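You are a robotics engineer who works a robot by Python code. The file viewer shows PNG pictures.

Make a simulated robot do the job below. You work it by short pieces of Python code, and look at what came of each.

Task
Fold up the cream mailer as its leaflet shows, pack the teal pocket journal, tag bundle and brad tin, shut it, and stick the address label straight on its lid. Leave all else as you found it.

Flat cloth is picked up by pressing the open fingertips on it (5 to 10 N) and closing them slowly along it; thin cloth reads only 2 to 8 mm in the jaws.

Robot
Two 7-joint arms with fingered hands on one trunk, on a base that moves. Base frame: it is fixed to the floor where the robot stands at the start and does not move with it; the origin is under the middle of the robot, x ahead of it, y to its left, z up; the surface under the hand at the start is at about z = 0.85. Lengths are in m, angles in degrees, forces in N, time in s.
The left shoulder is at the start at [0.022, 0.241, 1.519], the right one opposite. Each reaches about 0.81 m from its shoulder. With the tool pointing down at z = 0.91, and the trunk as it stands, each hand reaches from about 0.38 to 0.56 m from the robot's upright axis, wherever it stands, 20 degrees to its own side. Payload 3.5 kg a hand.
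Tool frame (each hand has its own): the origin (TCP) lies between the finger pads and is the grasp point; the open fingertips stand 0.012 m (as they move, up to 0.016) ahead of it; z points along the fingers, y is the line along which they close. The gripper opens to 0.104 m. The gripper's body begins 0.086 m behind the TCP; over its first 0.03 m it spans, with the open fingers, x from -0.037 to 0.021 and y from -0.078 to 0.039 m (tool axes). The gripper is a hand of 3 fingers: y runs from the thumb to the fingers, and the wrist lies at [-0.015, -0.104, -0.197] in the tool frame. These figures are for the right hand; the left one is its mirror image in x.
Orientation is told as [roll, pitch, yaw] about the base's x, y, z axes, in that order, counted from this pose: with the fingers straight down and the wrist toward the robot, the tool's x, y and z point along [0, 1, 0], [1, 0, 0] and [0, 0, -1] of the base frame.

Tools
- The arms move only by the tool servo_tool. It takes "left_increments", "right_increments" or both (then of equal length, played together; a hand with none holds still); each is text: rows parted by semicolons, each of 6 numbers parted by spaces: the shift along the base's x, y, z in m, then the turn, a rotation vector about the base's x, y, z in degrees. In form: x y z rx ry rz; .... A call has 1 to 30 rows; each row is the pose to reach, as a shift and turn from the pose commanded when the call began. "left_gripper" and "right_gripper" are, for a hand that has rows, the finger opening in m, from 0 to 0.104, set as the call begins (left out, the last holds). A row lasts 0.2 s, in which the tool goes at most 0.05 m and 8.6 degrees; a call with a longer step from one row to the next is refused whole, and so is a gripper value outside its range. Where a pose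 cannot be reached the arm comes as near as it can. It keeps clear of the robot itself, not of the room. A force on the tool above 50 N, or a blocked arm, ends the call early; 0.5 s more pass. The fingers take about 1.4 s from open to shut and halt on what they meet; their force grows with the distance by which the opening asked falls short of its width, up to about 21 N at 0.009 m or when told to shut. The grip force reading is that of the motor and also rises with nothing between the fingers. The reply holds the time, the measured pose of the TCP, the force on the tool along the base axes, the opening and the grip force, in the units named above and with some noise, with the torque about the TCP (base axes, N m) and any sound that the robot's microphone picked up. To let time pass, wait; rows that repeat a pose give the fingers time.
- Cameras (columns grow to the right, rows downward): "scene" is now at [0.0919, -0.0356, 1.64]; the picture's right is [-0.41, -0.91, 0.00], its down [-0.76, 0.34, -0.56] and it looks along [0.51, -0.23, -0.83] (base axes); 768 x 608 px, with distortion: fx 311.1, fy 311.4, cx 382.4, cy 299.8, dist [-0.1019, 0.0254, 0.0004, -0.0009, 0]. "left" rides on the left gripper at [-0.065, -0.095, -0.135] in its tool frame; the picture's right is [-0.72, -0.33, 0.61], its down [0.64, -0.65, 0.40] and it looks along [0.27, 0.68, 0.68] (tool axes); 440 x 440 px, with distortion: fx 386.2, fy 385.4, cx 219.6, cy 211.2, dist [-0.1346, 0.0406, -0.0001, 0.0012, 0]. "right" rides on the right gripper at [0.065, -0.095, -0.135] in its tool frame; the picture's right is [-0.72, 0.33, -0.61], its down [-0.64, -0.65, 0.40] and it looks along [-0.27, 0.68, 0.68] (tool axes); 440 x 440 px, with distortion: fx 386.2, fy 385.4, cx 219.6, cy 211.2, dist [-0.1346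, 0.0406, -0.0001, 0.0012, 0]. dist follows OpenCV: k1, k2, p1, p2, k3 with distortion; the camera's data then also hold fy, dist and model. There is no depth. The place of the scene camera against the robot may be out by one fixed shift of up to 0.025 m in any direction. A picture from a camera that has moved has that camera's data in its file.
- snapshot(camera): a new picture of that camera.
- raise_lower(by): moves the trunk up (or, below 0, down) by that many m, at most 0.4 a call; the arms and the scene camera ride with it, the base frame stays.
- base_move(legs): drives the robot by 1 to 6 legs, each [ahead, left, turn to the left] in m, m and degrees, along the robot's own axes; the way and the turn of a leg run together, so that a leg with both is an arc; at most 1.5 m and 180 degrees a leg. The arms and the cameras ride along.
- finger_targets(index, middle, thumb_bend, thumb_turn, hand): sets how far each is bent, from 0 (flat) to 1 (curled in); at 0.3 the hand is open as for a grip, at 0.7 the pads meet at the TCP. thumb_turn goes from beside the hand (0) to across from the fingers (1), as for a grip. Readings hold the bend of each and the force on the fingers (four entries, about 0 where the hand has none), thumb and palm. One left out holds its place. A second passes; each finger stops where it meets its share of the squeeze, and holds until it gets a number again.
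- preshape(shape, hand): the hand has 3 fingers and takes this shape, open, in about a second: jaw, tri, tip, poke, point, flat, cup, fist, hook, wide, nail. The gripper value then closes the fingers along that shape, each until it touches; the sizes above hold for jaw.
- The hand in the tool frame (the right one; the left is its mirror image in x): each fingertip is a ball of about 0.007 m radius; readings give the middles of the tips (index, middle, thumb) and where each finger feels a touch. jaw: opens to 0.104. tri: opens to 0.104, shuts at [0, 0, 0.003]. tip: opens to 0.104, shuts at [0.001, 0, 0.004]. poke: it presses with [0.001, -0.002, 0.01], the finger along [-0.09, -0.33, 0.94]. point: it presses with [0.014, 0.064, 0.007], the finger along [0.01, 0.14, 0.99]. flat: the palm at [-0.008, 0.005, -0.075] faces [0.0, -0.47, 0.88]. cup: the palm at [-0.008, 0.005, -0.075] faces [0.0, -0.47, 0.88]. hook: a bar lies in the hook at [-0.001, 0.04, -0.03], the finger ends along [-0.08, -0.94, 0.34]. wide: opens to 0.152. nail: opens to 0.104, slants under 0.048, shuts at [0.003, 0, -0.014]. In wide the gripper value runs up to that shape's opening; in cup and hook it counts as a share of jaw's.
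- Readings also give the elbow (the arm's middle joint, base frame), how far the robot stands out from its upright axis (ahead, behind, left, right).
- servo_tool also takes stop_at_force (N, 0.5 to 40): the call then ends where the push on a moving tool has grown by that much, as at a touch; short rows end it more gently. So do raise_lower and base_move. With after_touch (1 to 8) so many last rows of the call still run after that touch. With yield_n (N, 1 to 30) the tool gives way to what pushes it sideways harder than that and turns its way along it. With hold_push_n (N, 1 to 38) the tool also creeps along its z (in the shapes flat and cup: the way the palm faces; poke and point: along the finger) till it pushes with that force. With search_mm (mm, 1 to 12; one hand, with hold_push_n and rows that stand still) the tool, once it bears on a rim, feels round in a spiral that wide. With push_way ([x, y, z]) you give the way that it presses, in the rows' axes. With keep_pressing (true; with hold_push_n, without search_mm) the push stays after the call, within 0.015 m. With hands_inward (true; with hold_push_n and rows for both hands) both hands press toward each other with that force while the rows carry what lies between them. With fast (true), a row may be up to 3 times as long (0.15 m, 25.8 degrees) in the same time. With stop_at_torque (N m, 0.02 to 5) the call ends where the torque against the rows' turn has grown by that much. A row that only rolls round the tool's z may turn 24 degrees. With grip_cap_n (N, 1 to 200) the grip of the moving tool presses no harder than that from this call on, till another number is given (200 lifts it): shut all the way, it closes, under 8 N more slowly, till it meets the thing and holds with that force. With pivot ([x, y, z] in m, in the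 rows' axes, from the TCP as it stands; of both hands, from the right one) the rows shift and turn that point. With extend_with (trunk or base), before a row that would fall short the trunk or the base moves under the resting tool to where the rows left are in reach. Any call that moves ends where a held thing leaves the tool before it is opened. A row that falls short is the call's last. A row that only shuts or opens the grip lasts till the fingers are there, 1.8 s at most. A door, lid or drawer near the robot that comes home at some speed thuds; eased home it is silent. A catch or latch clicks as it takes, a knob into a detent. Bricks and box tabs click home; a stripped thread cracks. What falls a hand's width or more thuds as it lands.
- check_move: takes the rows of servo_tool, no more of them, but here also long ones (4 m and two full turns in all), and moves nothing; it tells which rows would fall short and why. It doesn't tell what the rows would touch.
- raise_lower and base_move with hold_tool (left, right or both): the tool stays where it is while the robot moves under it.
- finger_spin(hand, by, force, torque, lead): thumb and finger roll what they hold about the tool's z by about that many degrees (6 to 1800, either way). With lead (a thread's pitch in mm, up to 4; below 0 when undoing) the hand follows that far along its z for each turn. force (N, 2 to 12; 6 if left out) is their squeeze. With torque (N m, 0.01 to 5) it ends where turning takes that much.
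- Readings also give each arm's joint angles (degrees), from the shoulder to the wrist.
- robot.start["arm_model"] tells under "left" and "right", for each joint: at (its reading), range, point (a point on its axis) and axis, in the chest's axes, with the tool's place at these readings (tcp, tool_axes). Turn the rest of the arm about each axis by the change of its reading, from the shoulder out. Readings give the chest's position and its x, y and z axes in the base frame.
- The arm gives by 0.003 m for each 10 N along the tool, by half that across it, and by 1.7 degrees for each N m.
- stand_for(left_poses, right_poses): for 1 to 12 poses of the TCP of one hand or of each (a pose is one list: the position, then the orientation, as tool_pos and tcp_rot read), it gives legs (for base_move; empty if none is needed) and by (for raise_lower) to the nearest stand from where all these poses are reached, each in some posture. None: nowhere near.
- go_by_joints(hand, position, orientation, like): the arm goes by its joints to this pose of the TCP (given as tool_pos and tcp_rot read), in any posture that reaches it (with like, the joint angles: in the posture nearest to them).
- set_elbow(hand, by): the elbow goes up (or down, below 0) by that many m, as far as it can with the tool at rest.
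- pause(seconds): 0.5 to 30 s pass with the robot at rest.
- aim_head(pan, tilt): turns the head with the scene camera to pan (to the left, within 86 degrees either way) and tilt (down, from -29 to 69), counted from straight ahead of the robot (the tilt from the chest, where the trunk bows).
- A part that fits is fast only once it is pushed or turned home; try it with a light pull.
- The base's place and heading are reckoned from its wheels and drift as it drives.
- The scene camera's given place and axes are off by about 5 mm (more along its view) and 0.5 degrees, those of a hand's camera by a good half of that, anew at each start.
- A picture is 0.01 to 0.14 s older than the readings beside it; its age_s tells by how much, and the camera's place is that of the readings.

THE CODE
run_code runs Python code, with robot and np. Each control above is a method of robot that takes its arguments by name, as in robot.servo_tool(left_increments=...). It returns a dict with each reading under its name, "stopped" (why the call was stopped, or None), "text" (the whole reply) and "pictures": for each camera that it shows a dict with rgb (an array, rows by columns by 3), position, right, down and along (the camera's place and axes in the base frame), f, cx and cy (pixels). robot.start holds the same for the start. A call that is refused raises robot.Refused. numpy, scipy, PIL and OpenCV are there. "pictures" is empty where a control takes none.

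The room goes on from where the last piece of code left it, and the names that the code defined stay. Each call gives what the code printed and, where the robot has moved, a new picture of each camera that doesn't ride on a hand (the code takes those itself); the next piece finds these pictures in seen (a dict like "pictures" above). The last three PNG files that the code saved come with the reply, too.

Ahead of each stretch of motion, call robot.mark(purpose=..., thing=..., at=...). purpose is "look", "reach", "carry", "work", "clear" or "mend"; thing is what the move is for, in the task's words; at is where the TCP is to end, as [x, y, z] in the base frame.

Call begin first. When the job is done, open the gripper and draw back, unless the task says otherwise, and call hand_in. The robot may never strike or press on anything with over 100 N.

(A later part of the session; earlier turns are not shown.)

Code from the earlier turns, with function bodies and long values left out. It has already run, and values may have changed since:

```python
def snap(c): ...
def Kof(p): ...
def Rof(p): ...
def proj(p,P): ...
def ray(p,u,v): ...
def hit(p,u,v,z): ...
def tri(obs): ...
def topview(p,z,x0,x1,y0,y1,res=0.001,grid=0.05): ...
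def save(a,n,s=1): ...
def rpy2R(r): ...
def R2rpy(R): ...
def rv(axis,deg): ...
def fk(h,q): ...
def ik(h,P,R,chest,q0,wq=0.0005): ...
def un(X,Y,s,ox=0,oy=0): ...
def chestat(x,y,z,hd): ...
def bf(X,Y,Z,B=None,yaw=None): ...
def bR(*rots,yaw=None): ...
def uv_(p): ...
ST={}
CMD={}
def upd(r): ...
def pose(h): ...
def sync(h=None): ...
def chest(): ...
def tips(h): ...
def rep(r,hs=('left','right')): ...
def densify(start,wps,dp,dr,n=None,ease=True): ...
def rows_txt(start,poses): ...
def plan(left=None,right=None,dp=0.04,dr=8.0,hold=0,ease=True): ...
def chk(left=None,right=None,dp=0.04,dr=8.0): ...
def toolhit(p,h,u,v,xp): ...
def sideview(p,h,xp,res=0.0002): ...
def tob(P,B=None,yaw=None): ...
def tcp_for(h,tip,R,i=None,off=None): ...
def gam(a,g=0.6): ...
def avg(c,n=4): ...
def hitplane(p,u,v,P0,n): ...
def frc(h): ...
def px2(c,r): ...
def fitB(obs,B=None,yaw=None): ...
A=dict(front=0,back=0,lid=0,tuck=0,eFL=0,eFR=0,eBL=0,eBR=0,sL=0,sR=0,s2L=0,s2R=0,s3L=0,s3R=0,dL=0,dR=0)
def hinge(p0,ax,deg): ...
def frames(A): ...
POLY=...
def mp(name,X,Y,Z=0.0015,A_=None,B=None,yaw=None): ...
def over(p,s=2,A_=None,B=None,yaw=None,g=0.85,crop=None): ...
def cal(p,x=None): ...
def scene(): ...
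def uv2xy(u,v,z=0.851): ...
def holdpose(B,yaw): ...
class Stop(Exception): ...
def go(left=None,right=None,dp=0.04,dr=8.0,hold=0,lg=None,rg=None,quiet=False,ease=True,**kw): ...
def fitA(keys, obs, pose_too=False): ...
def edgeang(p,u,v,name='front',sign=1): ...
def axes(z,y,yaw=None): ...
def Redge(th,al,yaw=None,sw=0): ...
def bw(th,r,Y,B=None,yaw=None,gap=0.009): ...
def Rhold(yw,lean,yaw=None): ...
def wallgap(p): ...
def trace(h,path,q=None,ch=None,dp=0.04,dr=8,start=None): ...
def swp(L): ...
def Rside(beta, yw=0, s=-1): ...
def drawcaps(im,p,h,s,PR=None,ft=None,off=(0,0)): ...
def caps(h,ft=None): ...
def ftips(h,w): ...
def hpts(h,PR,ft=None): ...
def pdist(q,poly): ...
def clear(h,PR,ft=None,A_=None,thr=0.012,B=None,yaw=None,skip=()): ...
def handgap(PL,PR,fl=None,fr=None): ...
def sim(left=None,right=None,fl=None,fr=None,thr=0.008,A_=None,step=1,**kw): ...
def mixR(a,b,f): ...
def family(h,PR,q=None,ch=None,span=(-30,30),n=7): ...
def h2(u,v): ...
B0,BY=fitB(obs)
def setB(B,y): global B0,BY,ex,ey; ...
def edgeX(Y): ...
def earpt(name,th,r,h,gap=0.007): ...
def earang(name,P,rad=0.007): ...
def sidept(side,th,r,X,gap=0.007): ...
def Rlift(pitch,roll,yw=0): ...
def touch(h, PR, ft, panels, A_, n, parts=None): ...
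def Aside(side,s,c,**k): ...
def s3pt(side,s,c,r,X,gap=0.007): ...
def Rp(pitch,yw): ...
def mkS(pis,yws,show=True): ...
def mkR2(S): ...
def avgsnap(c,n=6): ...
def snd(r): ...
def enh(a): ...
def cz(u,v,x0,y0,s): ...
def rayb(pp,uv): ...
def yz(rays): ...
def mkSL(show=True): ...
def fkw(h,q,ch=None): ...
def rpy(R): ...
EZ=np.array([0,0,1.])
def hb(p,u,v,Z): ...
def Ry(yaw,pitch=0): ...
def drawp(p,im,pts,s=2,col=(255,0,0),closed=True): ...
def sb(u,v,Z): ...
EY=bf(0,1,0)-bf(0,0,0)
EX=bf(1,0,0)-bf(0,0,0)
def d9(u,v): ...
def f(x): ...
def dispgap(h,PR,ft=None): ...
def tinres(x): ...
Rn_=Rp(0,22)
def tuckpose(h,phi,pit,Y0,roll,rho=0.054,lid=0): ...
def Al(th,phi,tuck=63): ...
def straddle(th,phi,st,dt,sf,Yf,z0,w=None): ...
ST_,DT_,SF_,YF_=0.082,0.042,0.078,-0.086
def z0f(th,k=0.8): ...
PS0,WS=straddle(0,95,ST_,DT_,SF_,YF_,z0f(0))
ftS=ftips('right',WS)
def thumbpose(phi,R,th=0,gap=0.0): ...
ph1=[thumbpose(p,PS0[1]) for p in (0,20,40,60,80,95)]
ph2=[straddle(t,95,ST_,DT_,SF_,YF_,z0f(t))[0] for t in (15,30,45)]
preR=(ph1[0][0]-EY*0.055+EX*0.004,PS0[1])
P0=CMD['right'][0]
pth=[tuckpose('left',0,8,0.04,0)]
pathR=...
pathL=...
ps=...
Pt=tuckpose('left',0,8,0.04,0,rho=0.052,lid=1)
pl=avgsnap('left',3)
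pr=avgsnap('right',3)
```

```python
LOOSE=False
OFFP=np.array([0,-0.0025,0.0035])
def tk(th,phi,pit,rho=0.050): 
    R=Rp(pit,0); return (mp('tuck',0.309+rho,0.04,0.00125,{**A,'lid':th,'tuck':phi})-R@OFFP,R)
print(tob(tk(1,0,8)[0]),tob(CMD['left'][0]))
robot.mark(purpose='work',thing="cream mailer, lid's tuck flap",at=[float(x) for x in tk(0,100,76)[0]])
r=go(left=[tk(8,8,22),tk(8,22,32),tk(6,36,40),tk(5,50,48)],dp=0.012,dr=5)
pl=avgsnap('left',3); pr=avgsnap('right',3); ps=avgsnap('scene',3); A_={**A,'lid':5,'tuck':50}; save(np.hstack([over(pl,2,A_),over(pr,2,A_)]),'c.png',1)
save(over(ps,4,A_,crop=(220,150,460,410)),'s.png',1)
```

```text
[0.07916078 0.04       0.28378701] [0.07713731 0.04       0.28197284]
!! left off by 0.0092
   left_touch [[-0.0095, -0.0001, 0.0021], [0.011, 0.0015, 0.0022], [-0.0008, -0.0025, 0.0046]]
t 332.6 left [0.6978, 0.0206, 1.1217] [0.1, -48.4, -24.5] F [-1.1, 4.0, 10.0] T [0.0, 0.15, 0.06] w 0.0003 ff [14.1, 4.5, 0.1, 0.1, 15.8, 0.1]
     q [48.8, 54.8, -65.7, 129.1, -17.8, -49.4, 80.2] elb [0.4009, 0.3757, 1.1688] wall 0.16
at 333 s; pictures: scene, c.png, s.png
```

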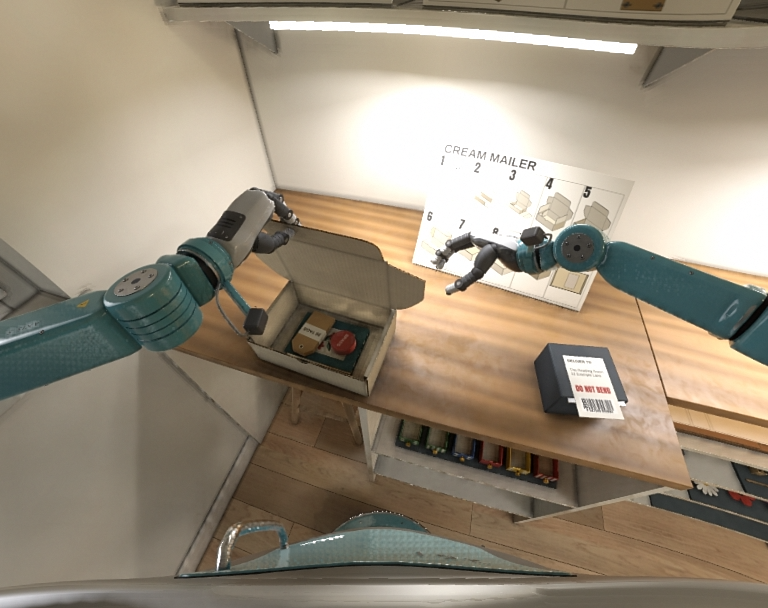

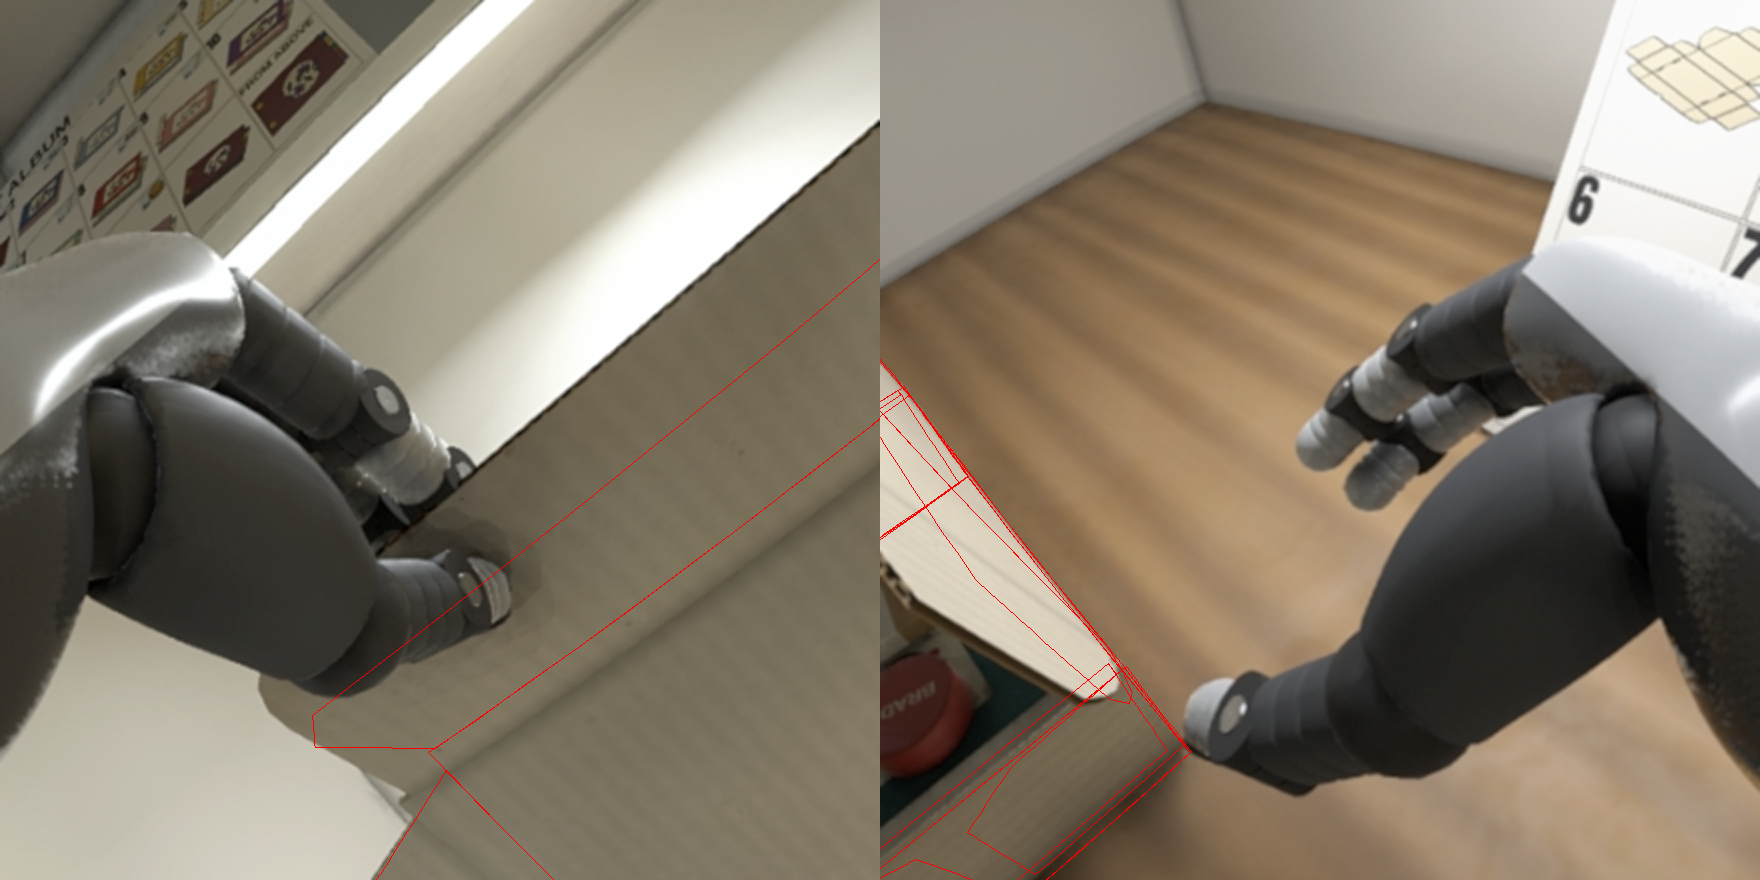

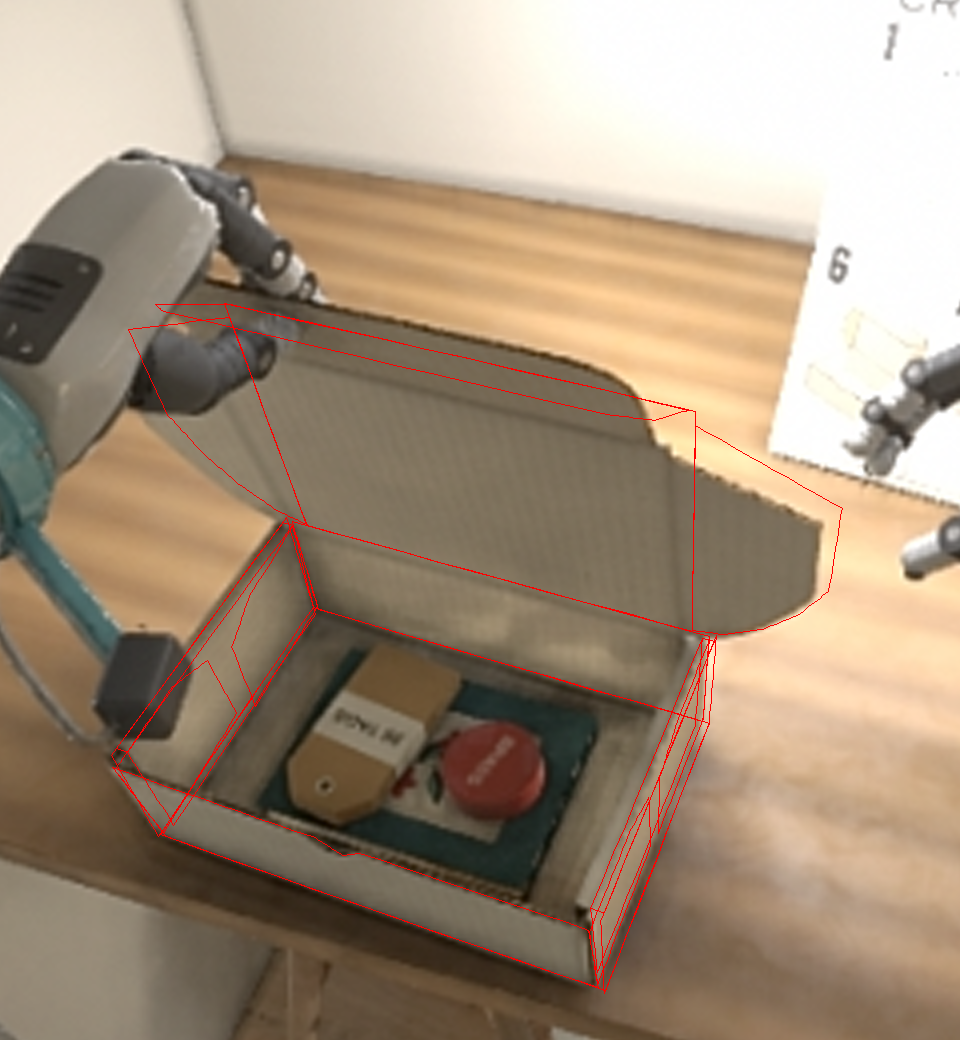

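```python
r=go(left=[tk(4,62,52),tk(3,78,60)],dp=0.006,dr=3)
print([tob(t).round(4) for t in tips('left')])
pl=avgsnap('left',3); pr=avgsnap('right',3); ps=avgsnap('scene',3); A_={**A,'lid':5,'tuck':70}; save(np.hstack([over(pl,2,A_),over(pr,2,A_)]),'c.png',1)
save(over(ps,4,A_,crop=(220,150,460,410)),'s.png',1)
```

```text
!! left off by 0.0067
   left_touch [[-0.0078, 0.0013, 0.0052], [0.011, -0.0004, 0.0039], [0.0006, -0.003, 0.0018]]
t 334.2 left [0.6958, 0.0213, 1.0987] [0.6, -60.6, -24.7] F [0.0, 4.2, 7.5] T [-0.06, -0.05, -0.01] w 0.0 ff [13.2, 4.4, 0.0, 0.1, 11.2, 0.1]
     q [34.9, 51.9, -62.5, 122.8, -51.4, -44.0, 98.8] elb [0.372, 0.3719, 1.1262] wall 0.16
[array([0.0271, 0.0338, 0.2491]), array([0.026 , 0.054 , 0.2503]), array([0.0184, 0.0429, 0.2401])]
at 334 s; pictures: scene, c.png, s.png
```

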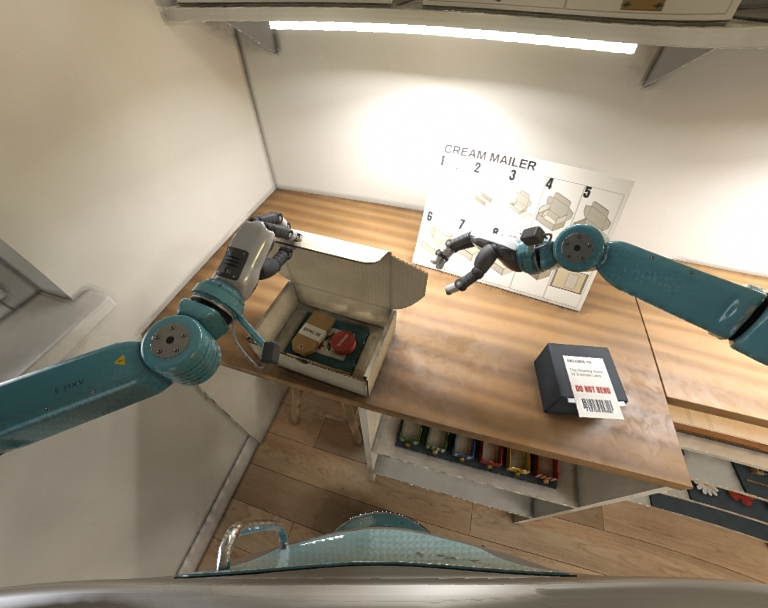

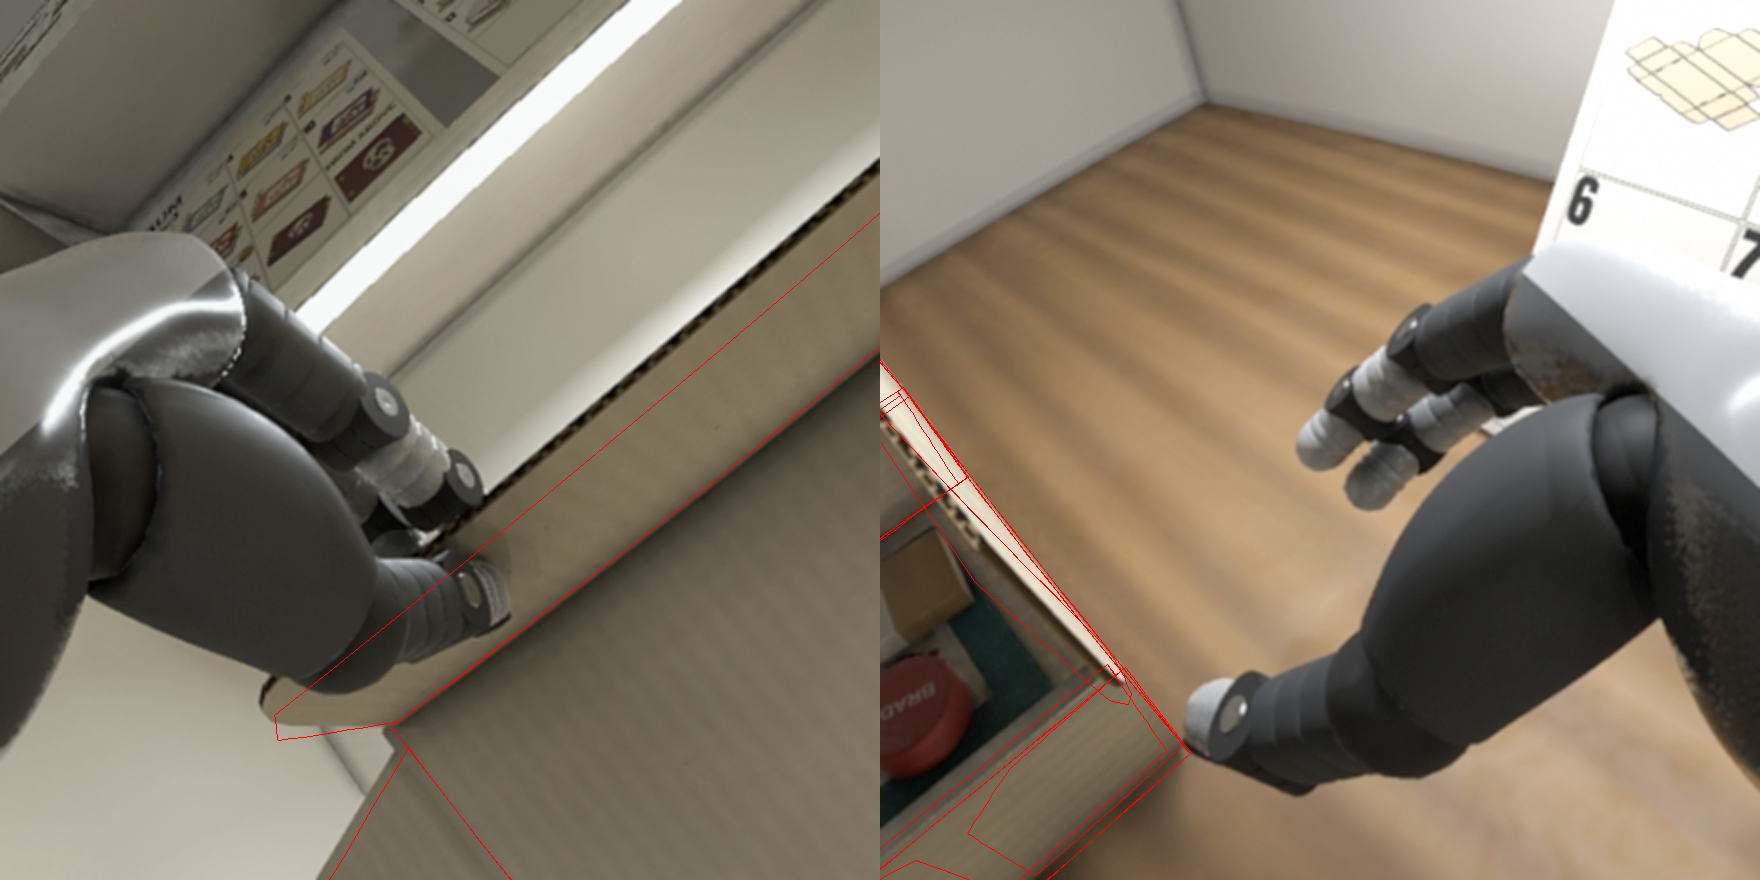

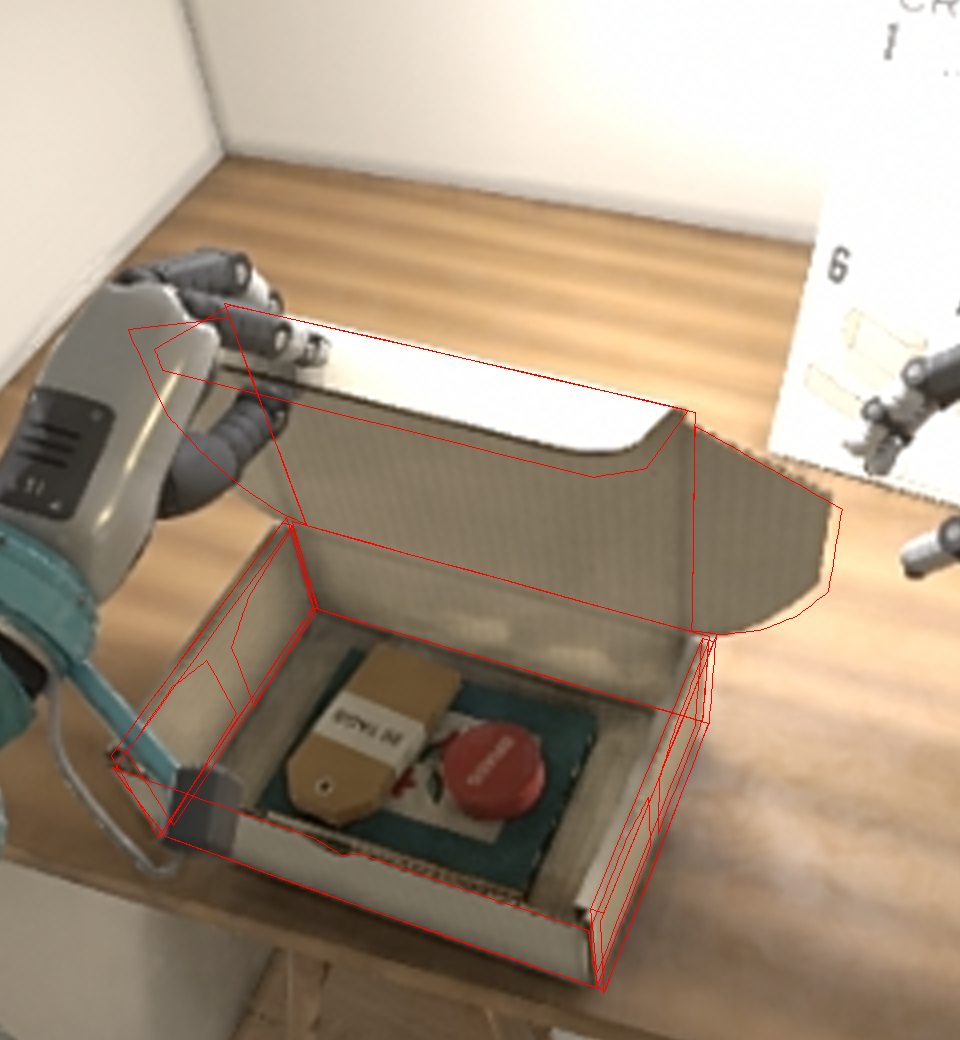

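```python
r=go(left=[tk(2,92,70,0.052),tk(1,107,80,0.052)],dp=0.006,dr=4,hold=2)
print([tob(t).round(4) for t in tips('left')],ST.get('left_mean force'))
pl=avgsnap('left',3); pr=avgsnap('right',3); ps=avgsnap('scene',3); A_={**A,'lid':1,'tuck':100}; save(np.hstack([over(pl,2,A_),over(pr,2,A_)]),'c.png',1)
save(over(ps,4,A_,crop=(220,150,460,410)),'s.png',1)
```

```text
!! left off by 0.0056
   left_mean force [-0.52, 2.02, 6.93]
   left_touch [[-0.0075, 0.0011, 0.0065], [0.0124, 0.0015, 0.0063], [-0.0006, -0.004, -0.0002]]
   right_mean force [-0.28, -0.14, -0.36]
t 336.0 left [0.6985, 0.0195, 1.073] [-1.1, -80.4, -24.0] F [-1.2, 2.3, 6.3] T [-0.1, -0.16, -0.02] w 0.0 ff [14.4, 5.8, 0.1, 0.0, 13.2, 0.1]
     q [27.7, 43.0, -63.3, 102.8, -99.4, -51.9, 135.9] elb [0.3593, 0.3393, 1.083] wall 0.16
[array([0.0295, 0.0348, 0.2269]), array([0.0282, 0.0534, 0.2261]), array([0.0252, 0.0423, 0.2122])] [-0.52, 2.02, 6.93]
at 336 s; pictures: scene, c.png, s.png
```

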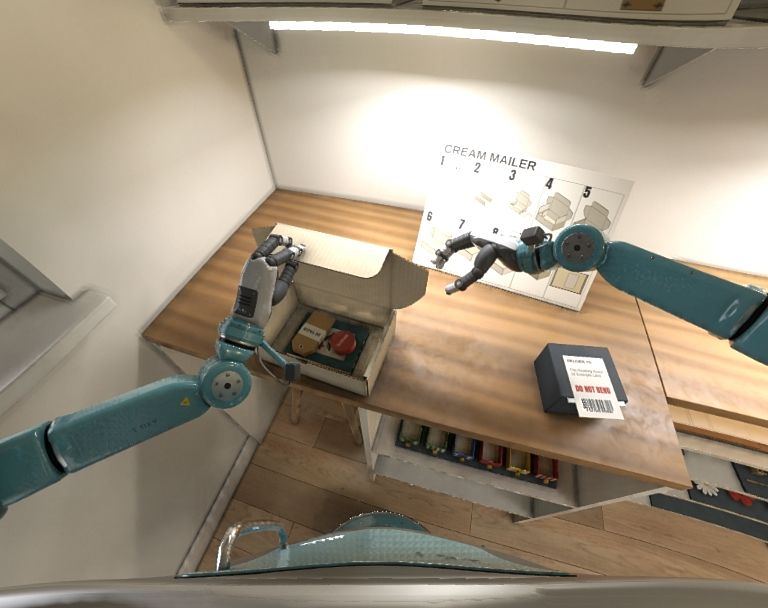

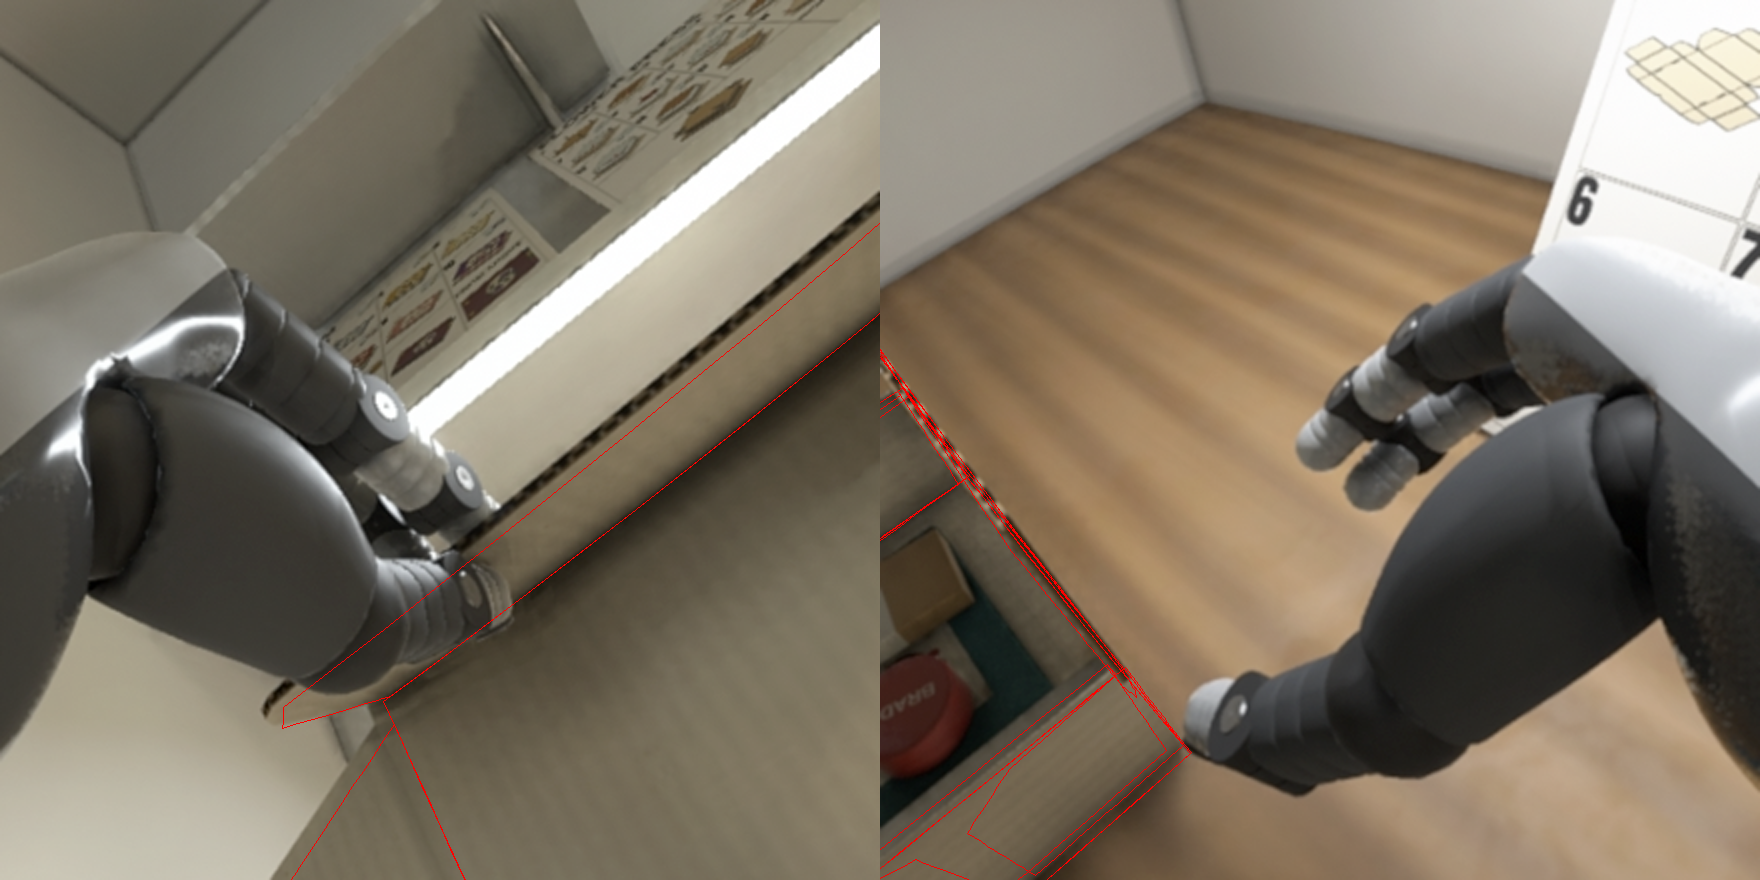

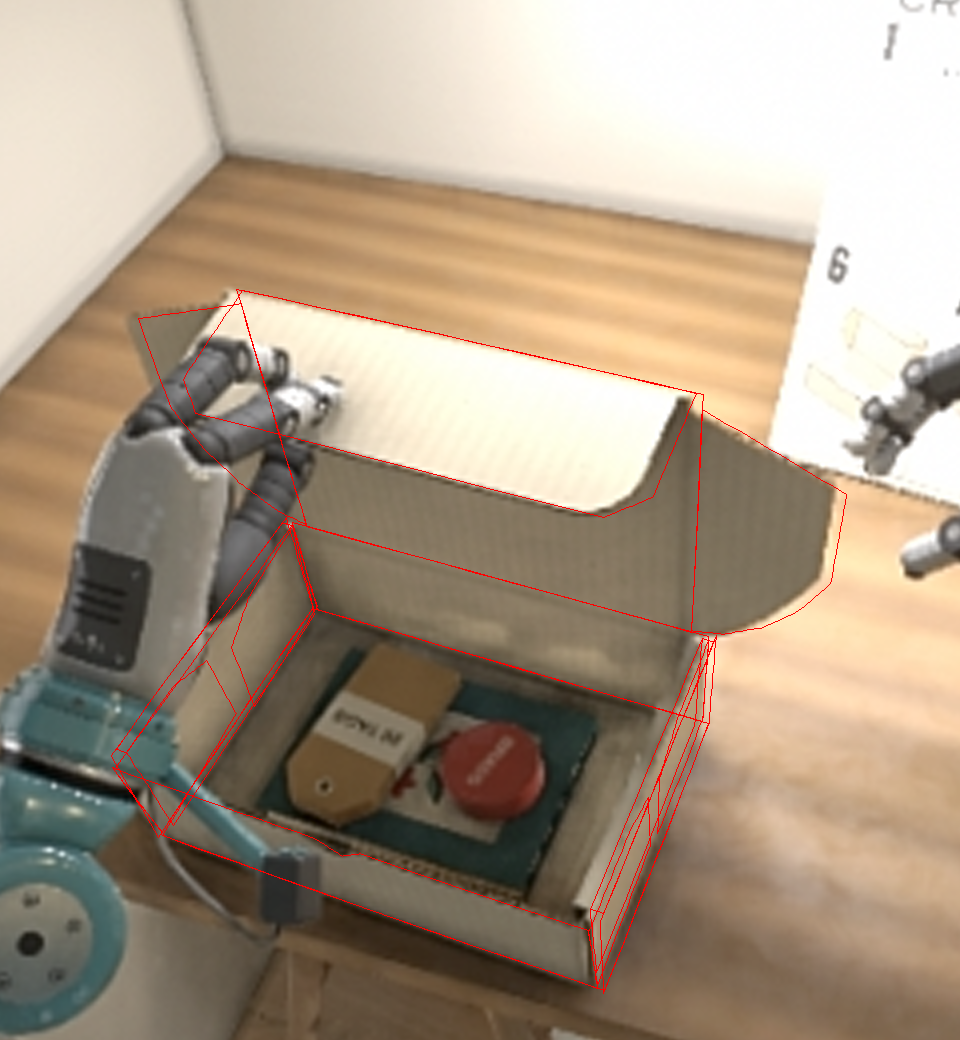

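```python
WL=0.085; ftL=ftips('left',WL)
def flapn(side,th,phi):
    A_=Al(th,phi); s=1 if side=='L' else -1
    return (mp('d'+side,0.23,s*0.15,-1,A_)-mp('d'+side,0.23,s*0.15,0,A_))
def lpush(th,phi,R,s=0.082,d=0.043):
    A_=Al(th,phi); T=mp('dL',0.154+s,0.109+d,-0.007,A_); P=T-R@np.array(ftL[0])
    return touch('left',(P,R),ftL,['dL'],A_,flapn('L',th,phi)) if False else touch2('left',(P,R),ftL,'dL',A_,flapn('L',th,phi))
def touch2(h,PR,ft,k,A_,n):
    P,R=PR; F=frames(A_); Fi=np.linalg.inv(F[k])
    def dm(s):
        N,Q,Rr=hpts(h,(P+n*s,R),ft); m=np.array([x[0] in 'fp' and x!='palm' for x in N]); q=((Q[m]-B0)@rv([0,0,1],BY))@Fi[:3,:3].T+Fi[:3,3]; return (pdist(q,POLY[k])-Rr[m]).min()
    s=0.02
    while dm(s)>0.0 and s>-0.01: s-=0.0005
    return (P+n*s,R)
for roll,pit,yw in [(-32,0,0),(-32,8,-12),(-38,5,-8)]:
    RL=bR(('x',roll),('y',-pit),('z',yw)); print(roll,pit,yw)
    L1=[lpush(0,p,RL) for p in (0,20,40,60,80,95)]; L2=[lpush(t,95,RL) for t in (15,30,45)]
    for w,a in zip(L1+L2,[(0,p) for p in (0,20,40,60,80,95)]+[(t,95) for t in (15,30,45)]): print('  ',a,tob(w[0]+w[1]@np.array(ftL[0])).round(3),clear('left',w,ftL,Al(*a),0.014))
    trace('left',[tk(1,62,55),(bf(-0.03,0.1,0.29),mixR(Rp(55,0),RL,0.5)),(L1[0][0]+EY*0.04+EZ*0.06,RL),L1[0],L1[-1],L2[-1]])
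```

```text
-32 0 0
   (0, 0) [0.09  0.152 0.157] {'dL': ('p0', 0)}
   (0, 20) [0.074 0.152 0.157] {'dL': ('f0', 0)}
   (0, 40) [0.059 0.147 0.157] {'dL': ('f0', 0)}
   (0, 60) [0.048 0.138 0.157] {'dL': ('f0', 0)}
   (0, 80) [0.04  0.125 0.157] {'dL': ('f0', 0)}
   (0, 95) [0.037 0.114 0.157] {'dL': ('f0', 0)}
   (15, 95) [0.017 0.114 0.143] {'dL': ('f0', 0)}
   (30, 95) [0.002 0.114 0.124] {'dL': ('f0', 0)}
   (45, 95) [-0.008  0.114  0.102] {'sL': ('f1', 9), 's2L': ('f1', 9), 's3L': ('f1', 12), 'dL': ('f0', 0)}
0 [ 44.  53. -67. 124. -36. -46.  91.] err 0.000 0 elb [0.39 0.37 1.15] wr [0.51 0.12 1.14] wall 0.161 0.323
1 [ 72.  76. -75. 128.  42. -29.  62.] err 0.000 0 elb [0.35 0.44 1.27] wr [0.53 0.23 1.26] wall 0.114 0.248
2 [ 75.  50. -69.  64. 113. -57.  -8.] err 0.000 0 elb [0.46 0.36 1.24] wr [0.73 0.3  1.23] wall 0.153 0.102
3 [ 68.  49. -72.  69. 111. -48.  -6.] err 0.000 0 elb [0.45 0.35 1.21] wr [0.72 0.27 1.17] wall 0.158 0.142
4 [ 65.  60. -75.  91. 104. -39.   7.] err 0.000 0 elb [0.41 0.39 1.22] wr [0.65 0.26 1.17] wall 0.135 0.177
5 [ 57.  64. -76.  95. 106. -31.   0.] err 0.000 0 elb [0.39 0.41 1.21] wr [0.61 0.27 1.11] wall 0.130 0.154
-32 8 -12
   (0, 0) [0.091 0.152 0.157] {'dL': ('p0', 0)}
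   (0, 20) [0.074 0.152 0.157] {'dL': ('f0', 0)}
   (0, 40) [0.059 0.147 0.157] {'dL': ('f0', 0)}
   (0, 60) [0.048 0.138 0.157] {'dL': ('f0', 0)}
   (0, 80) [0.04  0.125 0.157] {'dL': ('f0', 0)}
   (0, 95) [0.037 0.114 0.157] {'dL': ('f0', 0)}
   (15, 95) [0.017 0.114 0.143] {'dL': ('f0', 0)}
   (30, 95) [0.002 0.114 0.124] {'dL': ('f0', 0)}
   (45, 95) [-0.008  0.114  0.102] {'sL': ('f1', 9), 's2L': ('f1', 9), 's3L': ('f1', 12), 'dL': ('f0', 0)}
0 [ 44.  53. -67. 124. -36. -46.  91.] err 0.000 0 elb [0.39 0.37 1.15] wr [0.51 0.12 1.14] wall 0.161 0.323
1 [ 80.  78. -86. 124.  49. -18.  51.] err 0.000 0 elb [0.35 0.44 1.28] wr [0.54 0.24 1.25] wall 0.113 0.230
2 [ 75.  44. -68.  47. 126. -66. -36.] err 0.000 0 elb [0.48 0.33 1.23] wr [0.76 0.33 1.2 ] wall 0.170 0.069
3 [ 67.  44. -69.  54. 126. -56. -36.] err 0.000 0 elb [0.47 0.33 1.2 ] wr [0.74 0.3  1.14] wall 0.175 0.109
4 [ 62.  57. -71.  80. 124. -44. -26.] err 0.000 0 elb [0.42 0.38 1.2 ] wr [0.67 0.28 1.14] wall 0.142 0.144
5 [ 52.  61. -70.  84. 128. -39. -35.] err 0.000 0 elb [0.39 0.4  1.19] wr [0.63 0.3  1.09] wall 0.139 0.114
-38 5 -8
   (0, 0) [0.089 0.152 0.157] {'dL': ('f0', 0)}
   (0, 20) [0.074 0.152 0.157] {'dL': ('f0', 0)}
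   (0, 40) [0.059 0.147 0.157] {'dL': ('f0', 0)}
   (0, 60) [0.048 0.138 0.157] {'dL': ('f0', 0)}
   (0, 80) [0.04  0.125 0.157] {'dL': ('f0', 0)}
   (0, 95) [0.037 0.114 0.157] {'dL': ('f0', 0)}
   (15, 95) [0.017 0.114 0.143] {'dL': ('f0', 0)}
   (30, 95) [0.002 0.114 0.124] {'dL': ('f0', 0)}
   (45, 95) [-0.008  0.114  0.102] {'sL': ('f1', 7), 's2L': ('f1', 7), 's3L': ('f1', 10), 'dL': ('f0', 0)}
0 [ 44.  53. -67. 124. -36. -46.  91.] err 0.000 0 elb [0.39 0.37 1.15] wr [0.51 0.12 1.14] wall 0.161 0.323
1 [ 80.  78. -86. 124.  52. -18.  52.] err 0.000 0 elb [0.35 0.44 1.28] wr [0.54 0.24 1.25] wall 0.113 0.228
2 [ 75.  44. -70.  45. 129. -67. -31.] err 0.000 0 elb [0.48 0.33 1.23] wr [0.76 0.34 1.2 ] wall 0.171 0.065
3 [ 67.  43. -70.  52. 129. -57. -31.] err 0.000 0 elb [0.47 0.33 1.2 ] wr [0.74 0.3  1.14] wall 0.175 0.105
4 [ 62.  56. -72.  79. 127. -45. -22.] err 0.000 0 elb [0.42 0.38 1.21] wr [0.68 0.29 1.14] wall 0.143 0.140
5 [ 52.  60. -71.  82. 131. -40. -31.] err 0.000 0 elb [0.39 0.4  1.19] wr [0.63 0.31 1.08] wall 0.139 0.108
at 336 s; pictures: none, as the robot has not moved
```

```python
LOOSE=True
RL=bR(('x',-28))
L0=lpush(0,0,RL); Lpre=(L0[0]+EX*0.007,RL)
a=tk(1,64,58,0.056); zt=a[1][:,2]
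pathL=[tk(1,85,70,0.054),a,(a[0]-zt*0.03,a[1]),(bf(0.0,0.10,0.295),mixR(Rp(58,0),RL,0.45)),(Lpre[0]+EY*0.035+EZ*0.095-EX*0.005,RL),(Lpre[0]+EY*0.025+EZ*0.047,RL),Lpre]
Rpre=(ph1[0][0]+EX*0.006,PS0[1])
trace('left',pathL); A['tuck']=63
sim(left=pathL,right=[Rpre],fl=ftL,fr=ftS,thr=0.012,dp=0.03)
```

```text
0 [ 29.  48. -61. 115. -77. -44. 117.] err 0.000 0 elb [0.36 0.36 1.1 ] wr [0.5  0.12 1.06] wall 0.158 0.302
1 [ 40.  53. -65. 125. -43. -45.  95.] err 0.000 0 elb [0.38 0.38 1.14] wr [0.5  0.12 1.12] wall 0.163 0.319
2 [ 39.  58. -65. 131. -41. -48.  94.] err 0.000 0 elb [0.37 0.39 1.15] wr [0.48 0.13 1.14] wall 0.152 0.323
3 [ 71.  71. -74. 125.  31. -31.  68.] err 0.000 0 elb [0.38 0.43 1.26] wr [0.55 0.21 1.25] wall 0.117 0.260
4 [ 81.  52. -72.  69. 109. -58.  -2.] err 0.000 0 elb [0.46 0.36 1.26] wr [0.73 0.29 1.27] wall 0.148 0.119
5 [ 76.  50. -73.  68. 109. -53.  -4.] err 0.000 0 elb [0.46 0.36 1.24] wr [0.73 0.28 1.22] wall 0.153 0.129
6 [ 71.  49. -75.  71. 107. -46.  -3.] err 0.000 0 elb [0.46 0.35 1.22] wr [0.72 0.26 1.18] wall 0.159 0.154
0 L[0.025 0.04  0.219] {'tuck': ('f1', 5)} R[ 0.121 -0.191  0.157] {}  
1 L[0.024 0.04  0.226] {'tuck': ('f1', 12)} R[ 0.121 -0.188  0.157] {}  
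2 L[0.022 0.04  0.236] {} R[ 0.121 -0.186  0.157] {}  
3 L[0.024 0.04  0.249] {} R[ 0.121 -0.183  0.157] {}  
4 L[0.017 0.04  0.263] {} R[ 0.121 -0.18   0.157] {}  
5 L[0.    0.046 0.276] {} R[ 0.121 -0.177  0.157] {}  
6 L[0.    0.062 0.282] {} R[ 0.121 -0.174  0.157] {}  
7 L[0.    0.079 0.288] {} R[ 0.121 -0.171  0.157] {'dR': ('t2', 11)}  
8 L[0.    0.096 0.293] {} R[ 0.121 -0.168  0.157] {'dR': ('t2', 10)}  
9 L[0.007 0.116 0.288] {} R[ 0.122 -0.165  0.157] {'dR': ('t2', 10)}  
10 L[0.017 0.137 0.278] {} R[ 0.122 -0.162  0.157] {'dR': ('t2', 9)}  
11 L[0.026 0.158 0.269] {} R[ 0.122 -0.159  0.157] {'dR': ('t2', 9)}  
12 L[0.036 0.18  0.259] {} R[ 0.122 -0.157  0.157] {'dR': ('t2', 9)}  
13 L[0.043 0.192 0.243] {} R[ 0.122 -0.154  0.157] {'dR': ('t2', 9)}  
14 L[0.047 0.186 0.214] {} R[ 0.122 -0.151  0.157] {'dR': ('t2', 9)}  
15 L[0.047 0.176 0.189] {'dL': ('f0', 10)} R[ 0.122 -0.148  0.157] {'dR': ('t2', 9)}  
16 L[0.048 0.166 0.171] {'dL': ('f1', 9)} R[ 0.122 -0.145  0.157] {'dR': ('t2', 9)}  
17 L[0.048 0.161 0.161] {'dL': ('p0', 9)} R[ 0.122 -0.142  0.157] {'dR': ('t2', 9)}  
18 L[0.048 0.159 0.157] {'dL': ('p0', 7)} R[ 0.122 -0.139  0.157] {'dR': ('t2', 9)}
at 336 s; pictures: none, as the robot has not moved
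```

```python
pathL[3]=(bf(0.012,0.10,0.30),mixR(Rp(58,0),RL,0.55))
robot.mark(purpose='reach',thing="cream mailer, lid's dust flaps",at=[float(x) for x in Lpre[0]])
r=go(left=pathL[:5],lg=WL,dp=0.03)
pl=avgsnap('left',3); pr=avgsnap('right',3); ps=avgsnap('scene',5); save(np.hstack([over(pl,2),over(pr,2)]),'c.png',1)
save(over(ps,4,crop=(220,150,460,410)),'s.png',1)
```

```text
t 340.2 left [0.7809, 0.1497, 1.1034] [-28.0, 0.2, -24.7] F [0.3, -0.2, 0.4] T [-0.01, -0.03, 0.0] w 0.0863 ff [0.1, 0.0, 0.1, 0.1, 0.1, 0.1]
     q [81.0, 51.2, -73.0, 68.3, 109.3, -58.0, -2.2] elb [0.4571, 0.3603, 1.2607] wall 0.15
at 340 s; pictures: scene, c.png, s.png
```

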